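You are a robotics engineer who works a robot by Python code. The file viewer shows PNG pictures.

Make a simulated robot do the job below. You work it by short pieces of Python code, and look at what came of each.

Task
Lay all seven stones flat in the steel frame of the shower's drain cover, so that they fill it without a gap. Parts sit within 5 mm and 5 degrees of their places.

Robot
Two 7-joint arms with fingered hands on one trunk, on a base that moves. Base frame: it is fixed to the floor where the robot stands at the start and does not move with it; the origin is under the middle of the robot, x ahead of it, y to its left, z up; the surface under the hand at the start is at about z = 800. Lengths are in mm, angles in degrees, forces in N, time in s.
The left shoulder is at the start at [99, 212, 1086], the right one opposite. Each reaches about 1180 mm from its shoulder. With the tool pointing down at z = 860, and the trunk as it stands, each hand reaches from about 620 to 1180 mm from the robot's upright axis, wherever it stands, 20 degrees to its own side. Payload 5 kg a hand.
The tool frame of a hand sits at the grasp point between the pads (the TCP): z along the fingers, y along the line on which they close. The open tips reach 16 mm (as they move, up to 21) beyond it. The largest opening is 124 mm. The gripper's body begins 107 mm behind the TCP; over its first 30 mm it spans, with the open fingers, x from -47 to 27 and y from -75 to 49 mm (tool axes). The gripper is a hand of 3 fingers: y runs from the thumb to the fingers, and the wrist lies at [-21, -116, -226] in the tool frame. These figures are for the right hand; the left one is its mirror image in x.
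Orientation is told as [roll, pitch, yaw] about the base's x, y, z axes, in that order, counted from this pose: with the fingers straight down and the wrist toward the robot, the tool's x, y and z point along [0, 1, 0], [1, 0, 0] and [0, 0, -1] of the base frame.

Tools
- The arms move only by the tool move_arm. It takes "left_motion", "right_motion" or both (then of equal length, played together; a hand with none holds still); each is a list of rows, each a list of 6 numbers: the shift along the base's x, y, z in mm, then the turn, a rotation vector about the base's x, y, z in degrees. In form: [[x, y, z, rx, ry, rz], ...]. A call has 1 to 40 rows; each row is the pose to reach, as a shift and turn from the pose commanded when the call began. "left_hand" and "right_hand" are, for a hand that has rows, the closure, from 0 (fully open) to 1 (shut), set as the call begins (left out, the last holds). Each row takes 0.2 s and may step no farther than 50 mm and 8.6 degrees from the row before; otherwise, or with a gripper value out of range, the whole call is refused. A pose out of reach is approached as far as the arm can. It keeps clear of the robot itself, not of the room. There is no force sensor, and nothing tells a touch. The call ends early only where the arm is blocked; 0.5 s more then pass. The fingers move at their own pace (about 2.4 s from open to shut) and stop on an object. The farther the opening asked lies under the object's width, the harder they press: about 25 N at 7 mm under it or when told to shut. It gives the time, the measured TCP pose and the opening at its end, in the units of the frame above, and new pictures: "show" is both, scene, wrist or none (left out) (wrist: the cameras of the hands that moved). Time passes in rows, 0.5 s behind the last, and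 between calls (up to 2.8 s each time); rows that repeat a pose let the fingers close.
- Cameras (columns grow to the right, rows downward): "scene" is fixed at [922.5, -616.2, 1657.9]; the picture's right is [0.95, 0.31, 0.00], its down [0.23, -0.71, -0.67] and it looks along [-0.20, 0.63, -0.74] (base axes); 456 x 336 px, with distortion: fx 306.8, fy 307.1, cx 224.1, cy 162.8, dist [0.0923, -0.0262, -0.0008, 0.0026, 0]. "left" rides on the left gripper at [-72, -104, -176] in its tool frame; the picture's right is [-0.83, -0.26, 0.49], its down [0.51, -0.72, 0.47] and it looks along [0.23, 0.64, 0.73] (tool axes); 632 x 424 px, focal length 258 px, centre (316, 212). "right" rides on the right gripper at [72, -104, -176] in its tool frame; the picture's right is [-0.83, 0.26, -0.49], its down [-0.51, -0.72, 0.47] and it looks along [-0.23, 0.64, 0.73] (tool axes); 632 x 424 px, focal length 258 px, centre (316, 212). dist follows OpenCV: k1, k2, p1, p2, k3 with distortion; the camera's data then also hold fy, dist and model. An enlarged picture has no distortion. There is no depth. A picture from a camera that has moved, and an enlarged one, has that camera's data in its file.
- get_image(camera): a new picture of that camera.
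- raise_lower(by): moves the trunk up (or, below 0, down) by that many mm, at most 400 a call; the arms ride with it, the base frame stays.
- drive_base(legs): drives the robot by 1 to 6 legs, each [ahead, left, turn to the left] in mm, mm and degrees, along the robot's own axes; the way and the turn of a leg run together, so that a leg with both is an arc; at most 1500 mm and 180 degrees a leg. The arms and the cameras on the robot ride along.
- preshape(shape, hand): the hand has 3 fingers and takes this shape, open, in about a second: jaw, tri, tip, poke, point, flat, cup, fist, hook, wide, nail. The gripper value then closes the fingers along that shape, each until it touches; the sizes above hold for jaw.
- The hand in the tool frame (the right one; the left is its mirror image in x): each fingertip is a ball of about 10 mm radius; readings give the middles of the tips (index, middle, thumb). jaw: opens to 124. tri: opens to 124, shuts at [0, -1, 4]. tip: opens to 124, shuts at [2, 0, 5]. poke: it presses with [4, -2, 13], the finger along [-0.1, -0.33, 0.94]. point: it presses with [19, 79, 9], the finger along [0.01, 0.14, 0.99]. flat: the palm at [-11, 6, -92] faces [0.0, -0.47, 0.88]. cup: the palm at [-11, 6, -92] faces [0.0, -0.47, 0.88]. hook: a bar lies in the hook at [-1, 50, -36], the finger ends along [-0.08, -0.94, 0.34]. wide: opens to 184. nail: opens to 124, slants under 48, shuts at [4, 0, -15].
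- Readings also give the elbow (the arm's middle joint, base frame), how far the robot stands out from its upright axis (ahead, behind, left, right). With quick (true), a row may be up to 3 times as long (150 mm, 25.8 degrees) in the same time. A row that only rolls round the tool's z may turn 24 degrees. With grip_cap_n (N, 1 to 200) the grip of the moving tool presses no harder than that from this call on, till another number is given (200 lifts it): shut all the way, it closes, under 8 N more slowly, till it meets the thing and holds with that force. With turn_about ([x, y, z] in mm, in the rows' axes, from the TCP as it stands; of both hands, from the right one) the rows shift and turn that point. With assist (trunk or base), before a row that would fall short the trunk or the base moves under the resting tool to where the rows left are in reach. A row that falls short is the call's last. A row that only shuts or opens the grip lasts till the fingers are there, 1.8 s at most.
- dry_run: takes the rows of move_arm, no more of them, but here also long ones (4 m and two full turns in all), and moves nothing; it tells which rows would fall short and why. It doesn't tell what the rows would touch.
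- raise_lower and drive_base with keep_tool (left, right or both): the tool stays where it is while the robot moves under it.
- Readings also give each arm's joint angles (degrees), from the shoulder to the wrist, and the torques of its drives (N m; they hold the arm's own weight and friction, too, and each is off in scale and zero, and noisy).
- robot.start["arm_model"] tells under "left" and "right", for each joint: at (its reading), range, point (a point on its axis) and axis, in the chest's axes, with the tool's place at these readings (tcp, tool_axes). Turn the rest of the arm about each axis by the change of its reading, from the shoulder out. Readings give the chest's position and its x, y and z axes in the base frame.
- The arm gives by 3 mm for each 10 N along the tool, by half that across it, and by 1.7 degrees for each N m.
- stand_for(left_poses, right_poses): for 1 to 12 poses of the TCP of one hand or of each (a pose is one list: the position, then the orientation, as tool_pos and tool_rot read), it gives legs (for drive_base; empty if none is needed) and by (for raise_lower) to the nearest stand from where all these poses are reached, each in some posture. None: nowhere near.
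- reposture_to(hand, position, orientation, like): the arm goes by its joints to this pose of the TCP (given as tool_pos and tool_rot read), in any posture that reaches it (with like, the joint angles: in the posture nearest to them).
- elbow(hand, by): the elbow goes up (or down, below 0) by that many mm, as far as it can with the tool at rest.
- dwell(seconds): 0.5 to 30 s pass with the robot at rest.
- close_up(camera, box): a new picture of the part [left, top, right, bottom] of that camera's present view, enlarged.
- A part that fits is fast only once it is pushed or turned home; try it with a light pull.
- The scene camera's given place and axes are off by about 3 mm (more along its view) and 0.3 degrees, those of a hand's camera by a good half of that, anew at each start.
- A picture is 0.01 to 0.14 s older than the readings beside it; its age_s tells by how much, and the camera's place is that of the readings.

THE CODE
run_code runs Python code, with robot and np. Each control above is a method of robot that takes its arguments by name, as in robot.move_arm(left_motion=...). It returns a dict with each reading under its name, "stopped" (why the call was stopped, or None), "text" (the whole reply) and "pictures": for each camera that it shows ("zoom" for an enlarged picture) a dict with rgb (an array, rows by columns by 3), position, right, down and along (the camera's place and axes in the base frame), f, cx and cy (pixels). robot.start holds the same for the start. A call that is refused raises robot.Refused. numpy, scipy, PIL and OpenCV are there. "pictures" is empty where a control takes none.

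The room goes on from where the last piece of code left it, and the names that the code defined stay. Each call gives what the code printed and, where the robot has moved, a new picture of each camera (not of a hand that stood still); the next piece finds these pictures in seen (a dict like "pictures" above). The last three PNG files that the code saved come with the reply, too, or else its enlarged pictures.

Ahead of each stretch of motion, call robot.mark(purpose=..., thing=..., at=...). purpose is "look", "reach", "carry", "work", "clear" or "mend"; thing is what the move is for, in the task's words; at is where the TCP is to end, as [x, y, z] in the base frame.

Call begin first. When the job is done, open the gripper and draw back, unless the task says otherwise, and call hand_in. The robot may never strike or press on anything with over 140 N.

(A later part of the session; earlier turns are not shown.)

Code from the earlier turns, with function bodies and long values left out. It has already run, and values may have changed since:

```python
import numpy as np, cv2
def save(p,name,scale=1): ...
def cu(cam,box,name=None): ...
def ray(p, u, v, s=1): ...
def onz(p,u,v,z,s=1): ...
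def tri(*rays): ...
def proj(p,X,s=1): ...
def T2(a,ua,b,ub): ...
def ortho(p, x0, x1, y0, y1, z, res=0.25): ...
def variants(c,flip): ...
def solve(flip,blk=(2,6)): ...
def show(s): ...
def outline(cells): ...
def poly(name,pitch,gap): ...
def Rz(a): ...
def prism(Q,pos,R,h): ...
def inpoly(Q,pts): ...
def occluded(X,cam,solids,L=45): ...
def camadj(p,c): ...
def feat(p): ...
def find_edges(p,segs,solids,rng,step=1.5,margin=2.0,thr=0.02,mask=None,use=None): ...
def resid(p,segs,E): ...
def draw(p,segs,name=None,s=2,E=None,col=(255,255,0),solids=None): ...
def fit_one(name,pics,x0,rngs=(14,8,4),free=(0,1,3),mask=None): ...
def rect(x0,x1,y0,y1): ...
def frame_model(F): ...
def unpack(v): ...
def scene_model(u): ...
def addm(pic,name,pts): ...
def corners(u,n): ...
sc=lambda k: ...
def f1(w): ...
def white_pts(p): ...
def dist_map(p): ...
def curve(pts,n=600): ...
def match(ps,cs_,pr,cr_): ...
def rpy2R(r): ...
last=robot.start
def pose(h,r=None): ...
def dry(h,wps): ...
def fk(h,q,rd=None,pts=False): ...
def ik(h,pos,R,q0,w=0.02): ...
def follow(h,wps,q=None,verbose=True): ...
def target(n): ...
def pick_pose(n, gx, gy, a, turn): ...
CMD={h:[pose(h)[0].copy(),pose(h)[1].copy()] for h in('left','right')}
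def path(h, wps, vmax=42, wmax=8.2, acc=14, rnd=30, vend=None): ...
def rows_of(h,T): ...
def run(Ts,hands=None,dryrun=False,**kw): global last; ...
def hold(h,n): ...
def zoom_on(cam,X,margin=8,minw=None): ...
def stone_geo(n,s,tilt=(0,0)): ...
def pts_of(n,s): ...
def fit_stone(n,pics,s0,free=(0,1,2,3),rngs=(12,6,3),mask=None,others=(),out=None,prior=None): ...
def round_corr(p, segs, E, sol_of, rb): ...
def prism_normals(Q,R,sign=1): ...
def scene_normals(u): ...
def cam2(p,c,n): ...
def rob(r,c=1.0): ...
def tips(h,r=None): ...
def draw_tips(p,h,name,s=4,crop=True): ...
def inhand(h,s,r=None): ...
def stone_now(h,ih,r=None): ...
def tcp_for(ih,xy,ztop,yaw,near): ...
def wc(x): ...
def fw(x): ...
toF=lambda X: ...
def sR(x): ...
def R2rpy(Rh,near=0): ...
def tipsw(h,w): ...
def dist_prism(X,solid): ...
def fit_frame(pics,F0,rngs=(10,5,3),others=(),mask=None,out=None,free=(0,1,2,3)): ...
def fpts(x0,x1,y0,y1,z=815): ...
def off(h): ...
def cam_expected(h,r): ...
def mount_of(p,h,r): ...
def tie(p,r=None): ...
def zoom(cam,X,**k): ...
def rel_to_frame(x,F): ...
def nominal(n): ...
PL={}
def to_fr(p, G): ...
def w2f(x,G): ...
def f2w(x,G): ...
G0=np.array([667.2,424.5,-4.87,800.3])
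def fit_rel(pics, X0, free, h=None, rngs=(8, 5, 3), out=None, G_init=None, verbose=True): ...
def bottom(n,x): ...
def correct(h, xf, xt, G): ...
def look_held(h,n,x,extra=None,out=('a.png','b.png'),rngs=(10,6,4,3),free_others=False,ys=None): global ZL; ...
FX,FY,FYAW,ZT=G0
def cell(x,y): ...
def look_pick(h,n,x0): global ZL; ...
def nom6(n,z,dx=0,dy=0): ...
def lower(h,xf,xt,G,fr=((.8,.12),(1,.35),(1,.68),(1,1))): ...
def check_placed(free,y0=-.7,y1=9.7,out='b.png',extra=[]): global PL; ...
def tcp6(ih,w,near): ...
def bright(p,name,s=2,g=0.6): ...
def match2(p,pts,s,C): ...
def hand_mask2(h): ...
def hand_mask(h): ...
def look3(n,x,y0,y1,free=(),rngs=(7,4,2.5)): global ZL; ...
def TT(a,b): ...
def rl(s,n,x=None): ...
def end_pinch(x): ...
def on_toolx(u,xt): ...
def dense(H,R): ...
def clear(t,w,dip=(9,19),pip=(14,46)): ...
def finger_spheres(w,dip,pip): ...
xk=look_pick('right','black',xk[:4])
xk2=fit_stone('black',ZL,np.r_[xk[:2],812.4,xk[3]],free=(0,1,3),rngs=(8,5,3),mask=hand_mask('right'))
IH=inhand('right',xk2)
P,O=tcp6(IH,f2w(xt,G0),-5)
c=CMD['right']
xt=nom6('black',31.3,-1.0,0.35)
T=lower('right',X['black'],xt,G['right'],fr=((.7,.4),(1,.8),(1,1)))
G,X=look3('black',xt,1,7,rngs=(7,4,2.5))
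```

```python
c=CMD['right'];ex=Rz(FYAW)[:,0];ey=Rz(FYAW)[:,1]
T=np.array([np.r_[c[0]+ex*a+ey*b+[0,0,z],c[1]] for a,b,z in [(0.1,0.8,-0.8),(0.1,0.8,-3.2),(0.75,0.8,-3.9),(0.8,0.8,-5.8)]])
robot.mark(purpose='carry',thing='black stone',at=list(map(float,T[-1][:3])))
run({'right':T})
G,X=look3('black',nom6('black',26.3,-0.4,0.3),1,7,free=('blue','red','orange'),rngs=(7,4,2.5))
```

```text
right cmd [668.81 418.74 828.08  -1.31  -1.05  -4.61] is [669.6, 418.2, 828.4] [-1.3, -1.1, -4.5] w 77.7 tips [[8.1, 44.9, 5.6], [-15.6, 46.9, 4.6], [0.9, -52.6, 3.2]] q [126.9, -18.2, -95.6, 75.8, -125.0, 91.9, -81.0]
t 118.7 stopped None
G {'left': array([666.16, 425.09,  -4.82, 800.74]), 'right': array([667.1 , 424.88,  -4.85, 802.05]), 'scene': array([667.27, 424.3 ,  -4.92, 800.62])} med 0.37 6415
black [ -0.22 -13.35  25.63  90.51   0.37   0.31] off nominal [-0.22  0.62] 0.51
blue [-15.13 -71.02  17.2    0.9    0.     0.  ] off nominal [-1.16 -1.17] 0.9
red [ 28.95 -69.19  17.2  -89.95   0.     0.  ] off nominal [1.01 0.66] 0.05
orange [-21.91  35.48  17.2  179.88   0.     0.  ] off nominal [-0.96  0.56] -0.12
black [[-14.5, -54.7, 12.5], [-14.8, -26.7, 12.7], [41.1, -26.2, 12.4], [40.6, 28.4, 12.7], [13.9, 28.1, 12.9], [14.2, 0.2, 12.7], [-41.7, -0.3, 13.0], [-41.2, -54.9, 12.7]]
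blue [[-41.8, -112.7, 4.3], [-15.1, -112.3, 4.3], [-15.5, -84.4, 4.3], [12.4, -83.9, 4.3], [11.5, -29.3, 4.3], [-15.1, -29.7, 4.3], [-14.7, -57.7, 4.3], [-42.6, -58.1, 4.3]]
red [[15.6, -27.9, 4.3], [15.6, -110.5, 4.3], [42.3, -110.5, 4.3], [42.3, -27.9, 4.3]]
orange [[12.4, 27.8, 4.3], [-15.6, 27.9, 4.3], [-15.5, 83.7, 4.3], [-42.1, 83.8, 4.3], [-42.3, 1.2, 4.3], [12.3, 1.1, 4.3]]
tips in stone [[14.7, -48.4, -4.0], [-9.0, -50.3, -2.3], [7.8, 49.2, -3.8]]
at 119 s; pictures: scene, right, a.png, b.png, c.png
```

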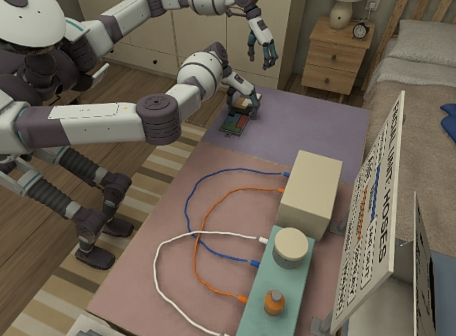

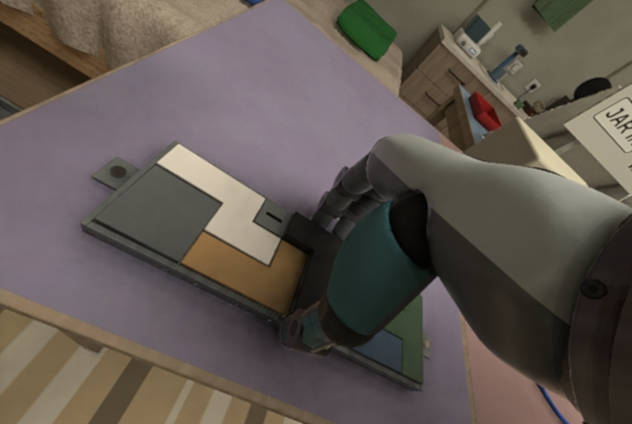

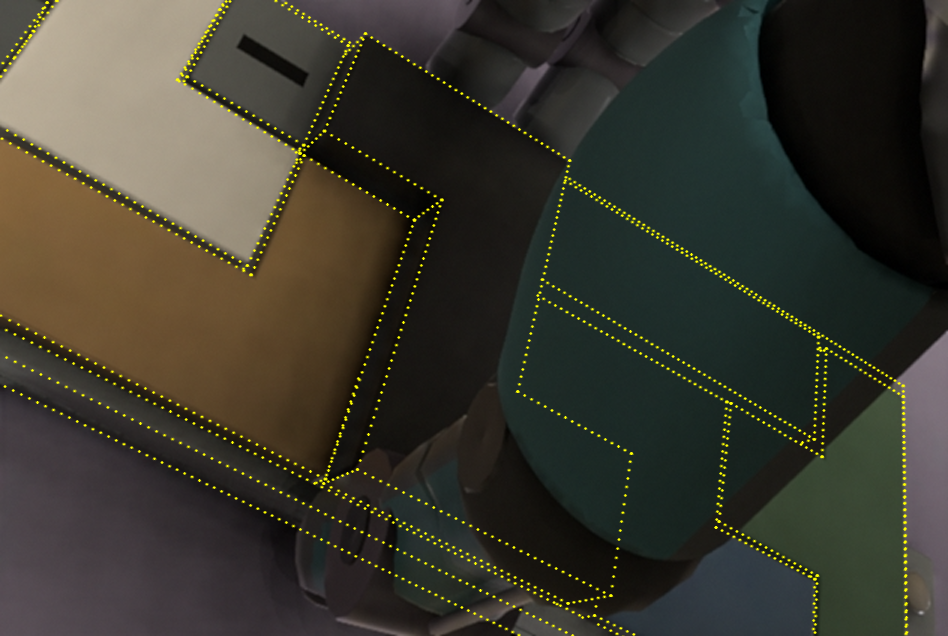

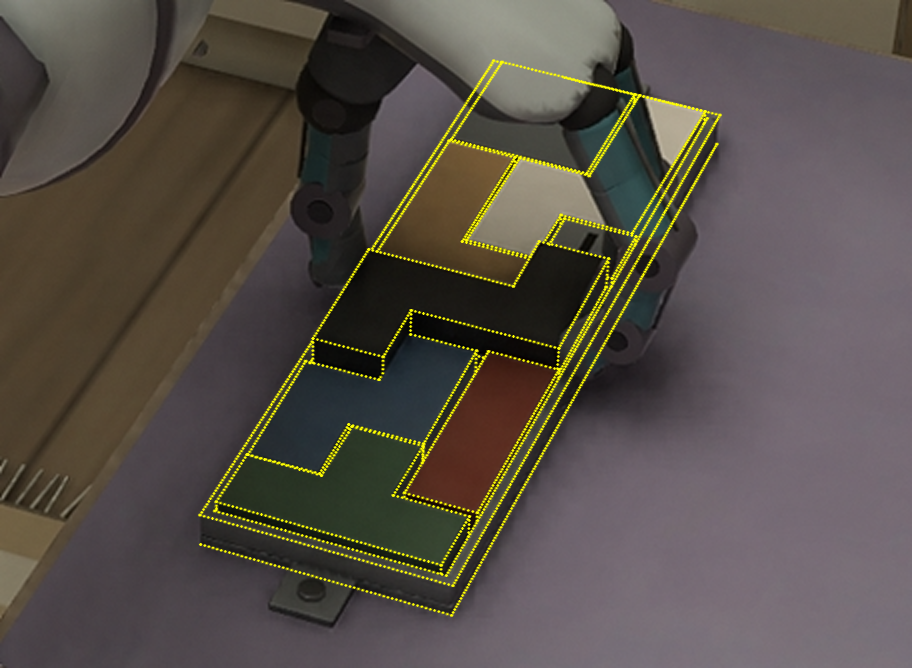

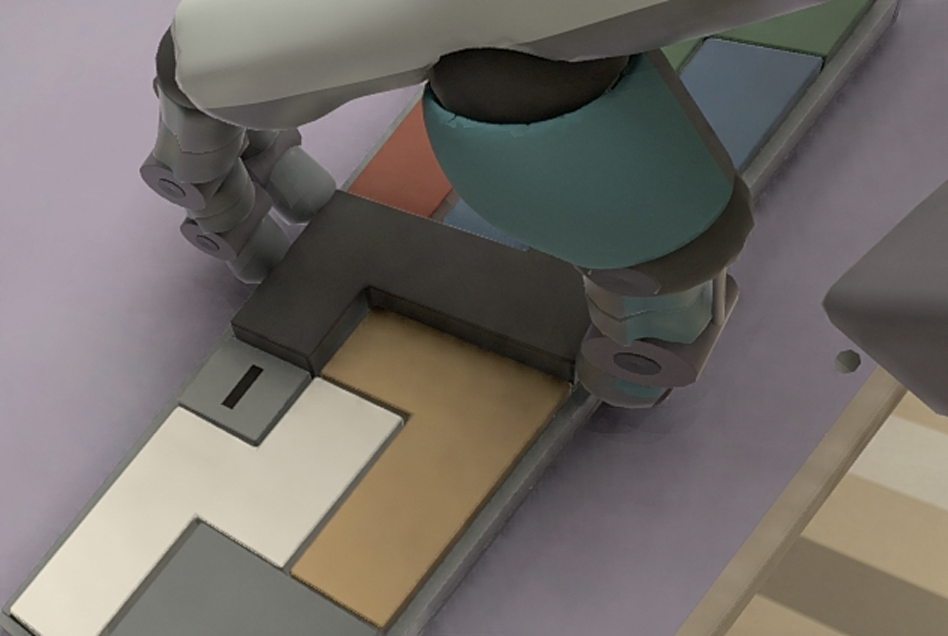

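```python
robot.mark(purpose='clear',thing='black stone',at=list(map(float,CMD['right'][0])))
run({'right':hold('right',1)},{'right':1-94/124})
xs=X['black'].copy();xs[2]=17.2;xs[4:]=0
G,X=look3('black',xs,1,7,rngs=(6,4,2.5))
```

```text
right cmd [668.81 418.74 828.08  -1.31  -1.05  -4.61] is [669.5, 418.2, 828.9] [-1.5, -0.9, -4.6] w 93.7 tips [[9.4, 55.8, 4.8], [-15.7, 56.0, 5.0], [0.4, -58.7, 3.3]] q [127.0, -18.2, -95.5, 75.8, -125.0, 91.9, -81.0]
t 120.1 stopped None
G {'left': array([666.02, 425.07,  -4.8 , 801.13]), 'right': array([667.01, 424.73,  -4.89, 802.17]), 'scene': array([667.24, 424.42,  -4.92, 800.63])} med 0.33 6438
black [ -0.58 -12.23  16.74  89.49   1.05   0.58] off nominal [-0.58  1.74] -0.51
black [[-15.7, -53.1, 3.2], [-15.4, -25.2, 3.7], [40.5, -25.7, 3.1], [40.9, 28.9, 4.1], [14.3, 29.2, 4.4], [14.0, 1.2, 3.9], [-41.9, 1.7, 4.5], [-42.4, -52.9, 3.5]]
tips in stone [[16.1, -59.2, 6.1], [-9.0, -59.8, 7.1], [5.6, 55.1, 5.1]]
at 120 s; pictures: scene, right, a.png, b.png, c.png
```

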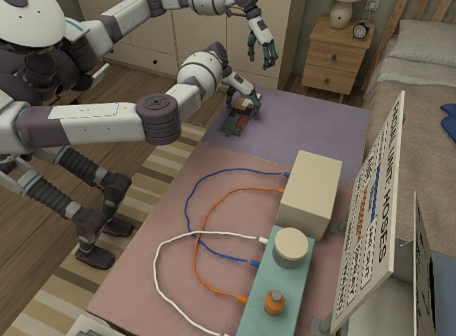

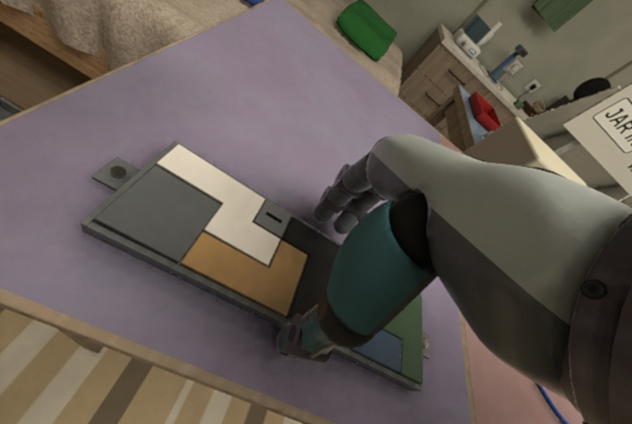

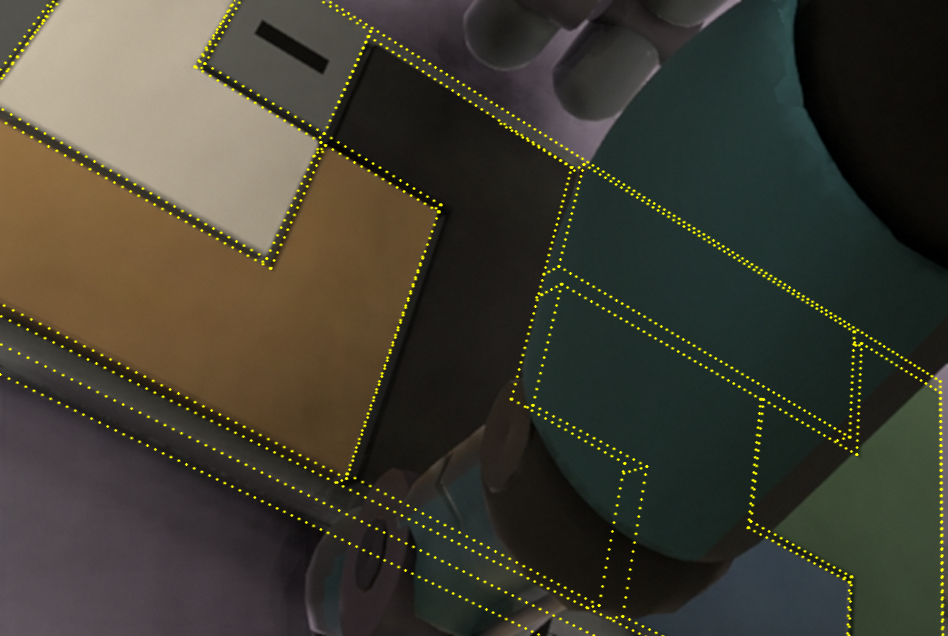

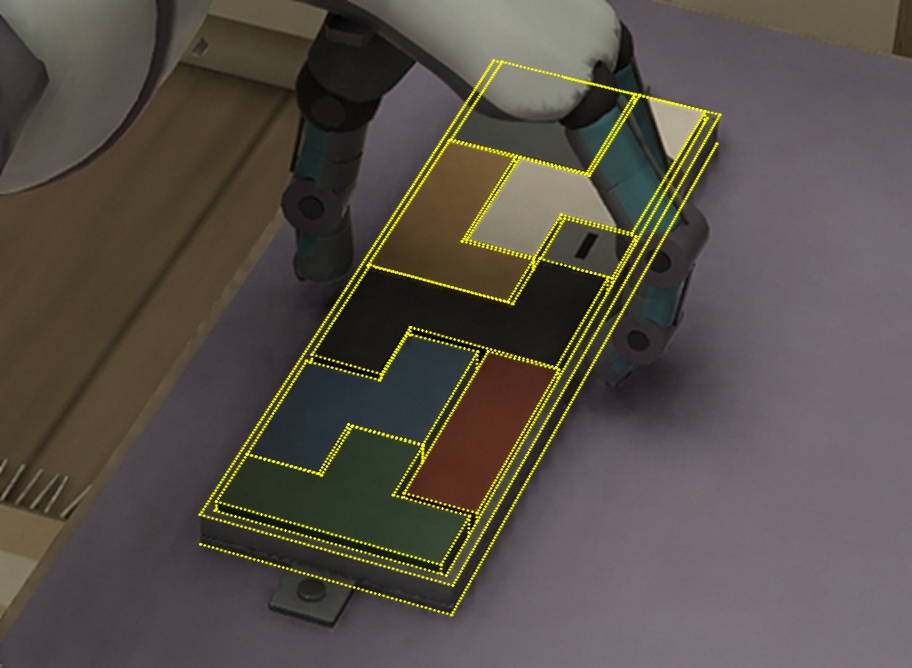

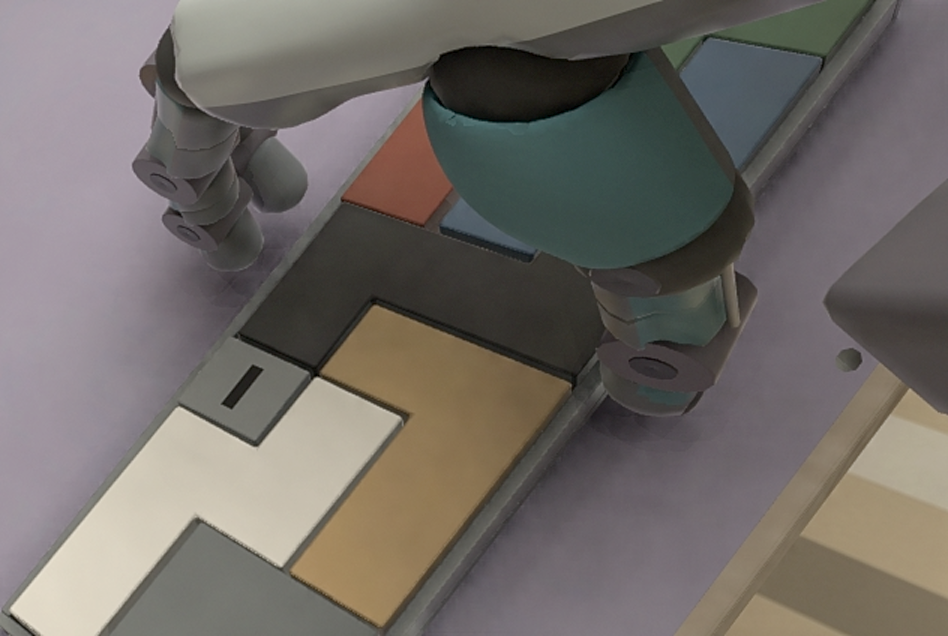

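```python
PL['black']=nom6('black',17.2,-0.5,0.3)
c=CMD['right']
T=path('right',[(c[0]+[0,0,60],[0,0,-5]),([650,130,980],0)],acc=12,vend=10,rnd=40)
if run({'right':T},dryrun=True):
    robot.mark(purpose='clear',thing='drain cover',at=[650,130,980])
    run({'right':T},{'right':0.0})
zs=[zoom('scene',fpts(-.7,2.7,a,b),margin=2) for a,b in((-.7,5),(4,9.7))]
zl=[zoom('left',fpts(-.7,2.7,a,b)) for a,b in((-.7,3.5),(3,7),(6,9.7))]
zr=zoom('right',fpts(-.7,2.7,-.7,9.7))
G,X=fit_rel(zs+zl,PL,{k:range(6) for k in PL},h='left',rngs=(3,2))
bright(zoom('scene',fpts(-.7,2.7,-.7,9.7),margin=2),'a.png',g=.75);bright(zoom('left',fpts(-.7,2.7,-.7,9.7)),'b.png',s=2,g=.75);bright(zr,'c.png',s=2,g=.75)
```

```text
12 rows: every row is in reach
right cmd [650. 130. 980.   0.   0.   0.] is [650.5, 130.4, 980.6] [0.2, 0.1, -0.3] w 118.5 tips [[8.9, 70.9, 4.5], [-16.5, 71.3, 5.1], [1.0, -71.7, 2.1]] q [134.7, 18.8, -83.7, 115.4, -115.6, 98.1, -86.4]
t 123.0 stopped None
G {'left': array([666.06, 425.31,  -4.77, 800.76]), 'scene': array([667.17, 424.55,  -4.9 , 800.63])} med 0.22 8967
white [ 16.69  81.24  17.35 179.09  -0.02   0.01] off nominal [-0.08  0.21] -0.91
orange [-21.9   35.44  17.31 179.78  -0.01  -0.24] off nominal [-0.95  0.51] -0.22
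grey [-12.25 111.5   17.29  -0.79   0.87  -0.27] off nominal [ 1.72 -0.26] -0.79
green [  -0.85 -119.5    17.05  269.58   -0.48   -0.07] off nominal [-0.85 -0.75] -0.42
blue [-15.07 -71.02  17.5    0.2   -0.36  -0.24] off nominal [-1.1  -1.17] 0.2
red [ 28.76 -69.67  17.53 -89.95   0.19   0.26] off nominal [0.82 0.18] 0.05
black [ -0.77 -14.04  18.21  90.     1.35   0.82] off nominal [-0.77 -0.07] -0.0
at 123 s; pictures: scene, right, a.png, b.png, c.png
```

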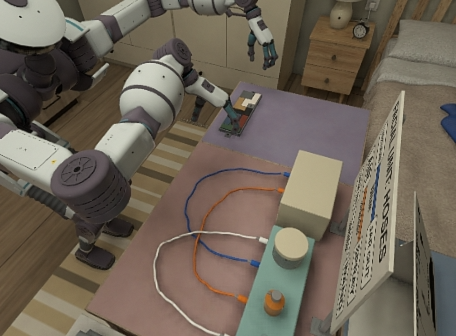

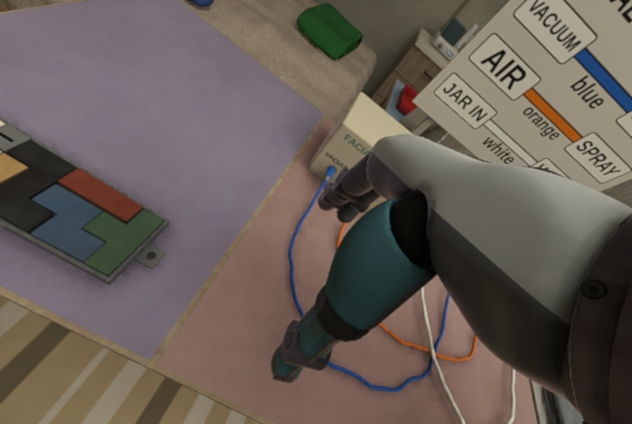

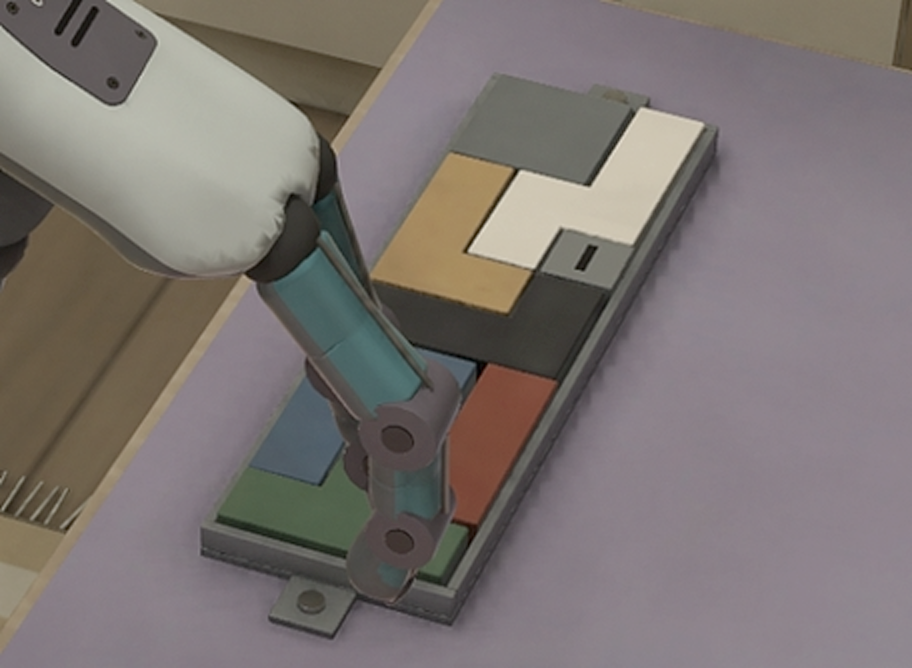

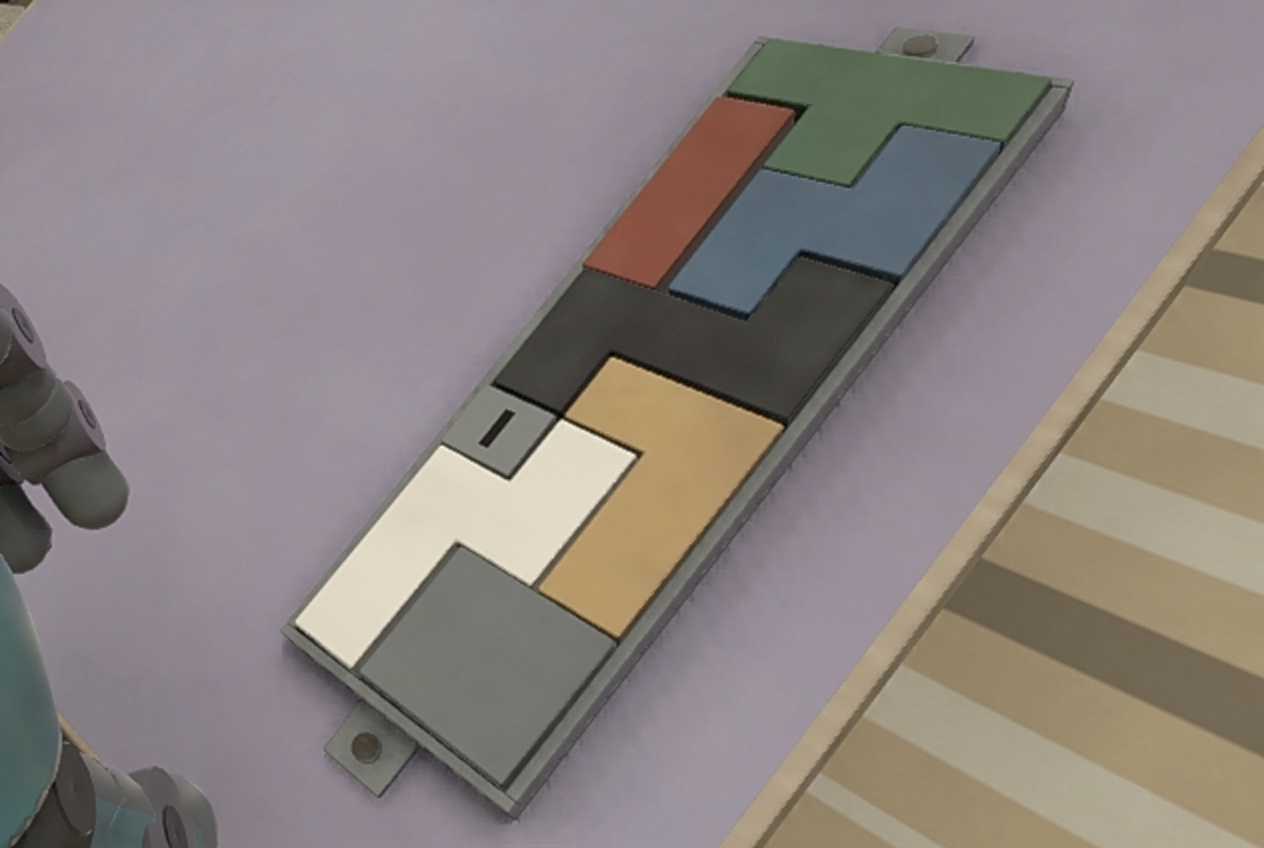

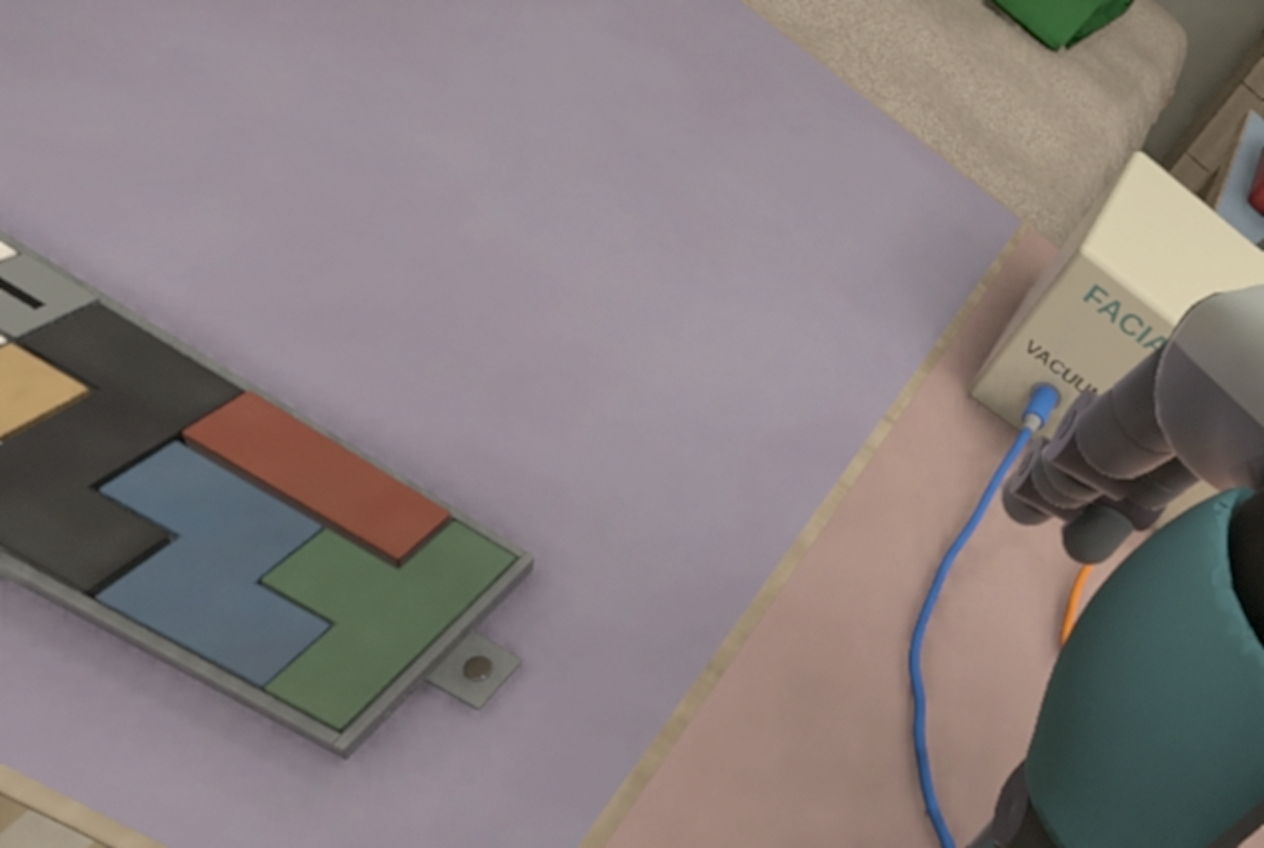

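```python
robot.mark(purpose='clear',thing='drain cover',at=list(map(float,CMD['left'][0])))
run({'left':hold('left',1)},{'left':0.0})
bright(zoom('left',fpts(-.7,2.7,2.3,5.9),margin=3),'a.png',s=2,g=.6)
bright(zoom('right',fpts(-.7,2.7,2.3,5.9),margin=3),'b.png',s=1.5,g=.6)
a=robot.start['pictures']['scene']['rgb'];b=robot.get_image(camera='scene')['pictures']['scene']['rgb']
save(np.concatenate([a,b],1),'c.png',1.5)
```

```text
left cmd [690. 600. 950.   0.   0. -30.] is [689.3, 600.2, 950.4] [0.0, -0.2, -30.0] w 119.1 tips [[-9.0, 70.9, 4.3], [15.9, 71.7, 4.9], [-0.2, -71.9, 2.1]] q [140.4, 86.3, -95.0, 92.4, 106.8, -65.5, -26.0]
t 124.4 stopped None
at 124 s; pictures: scene, left, a.png, b.png, c.png
```

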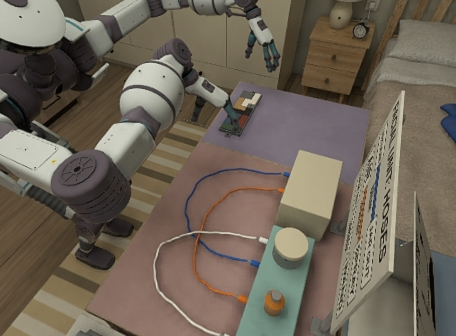

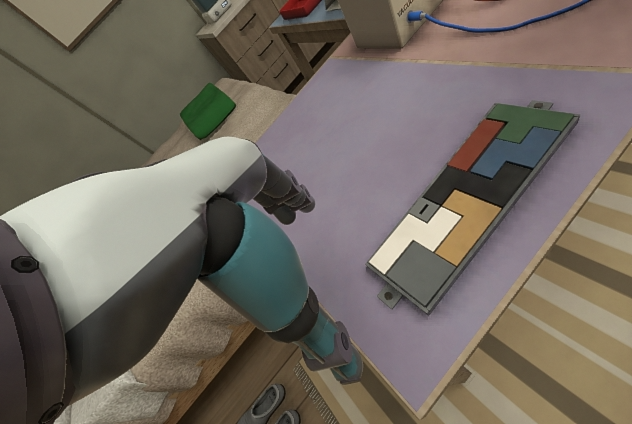

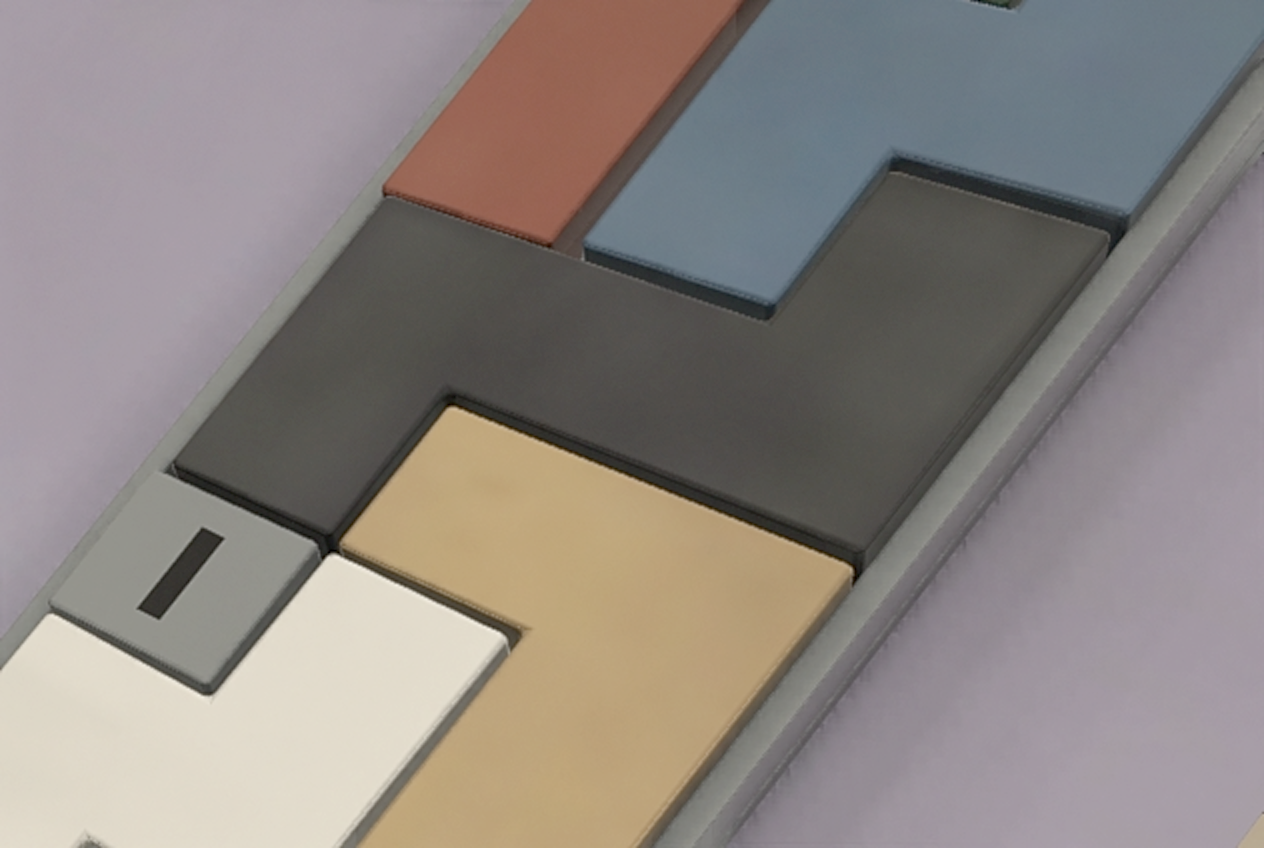

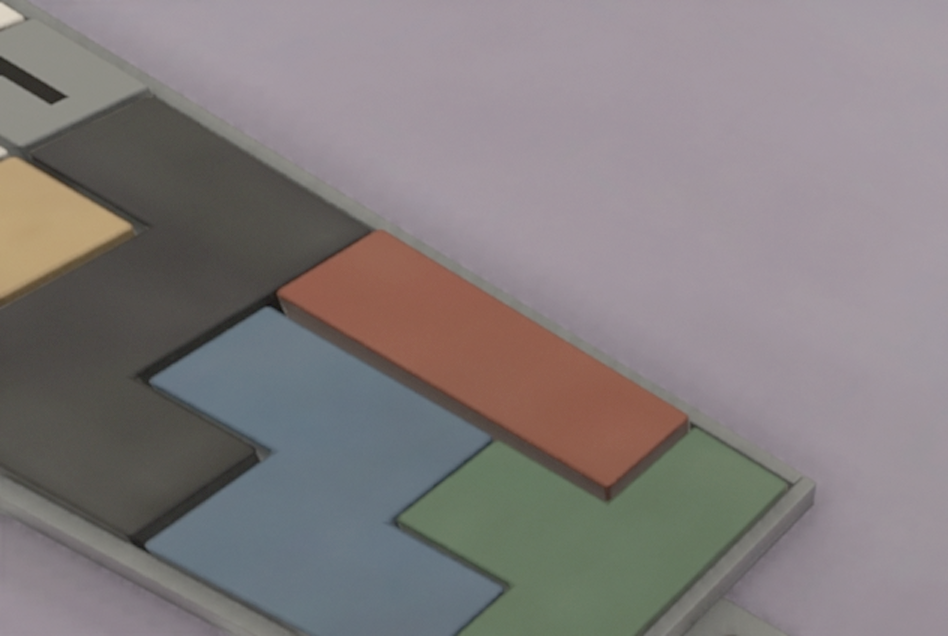

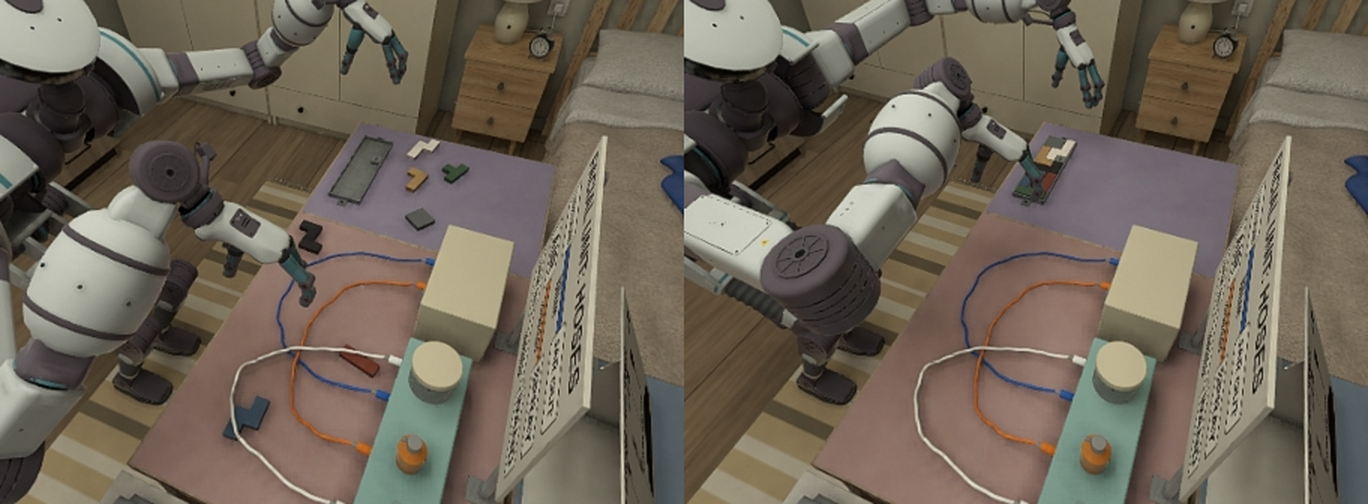

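Request:
hand_in()

```text
Handed in.
```

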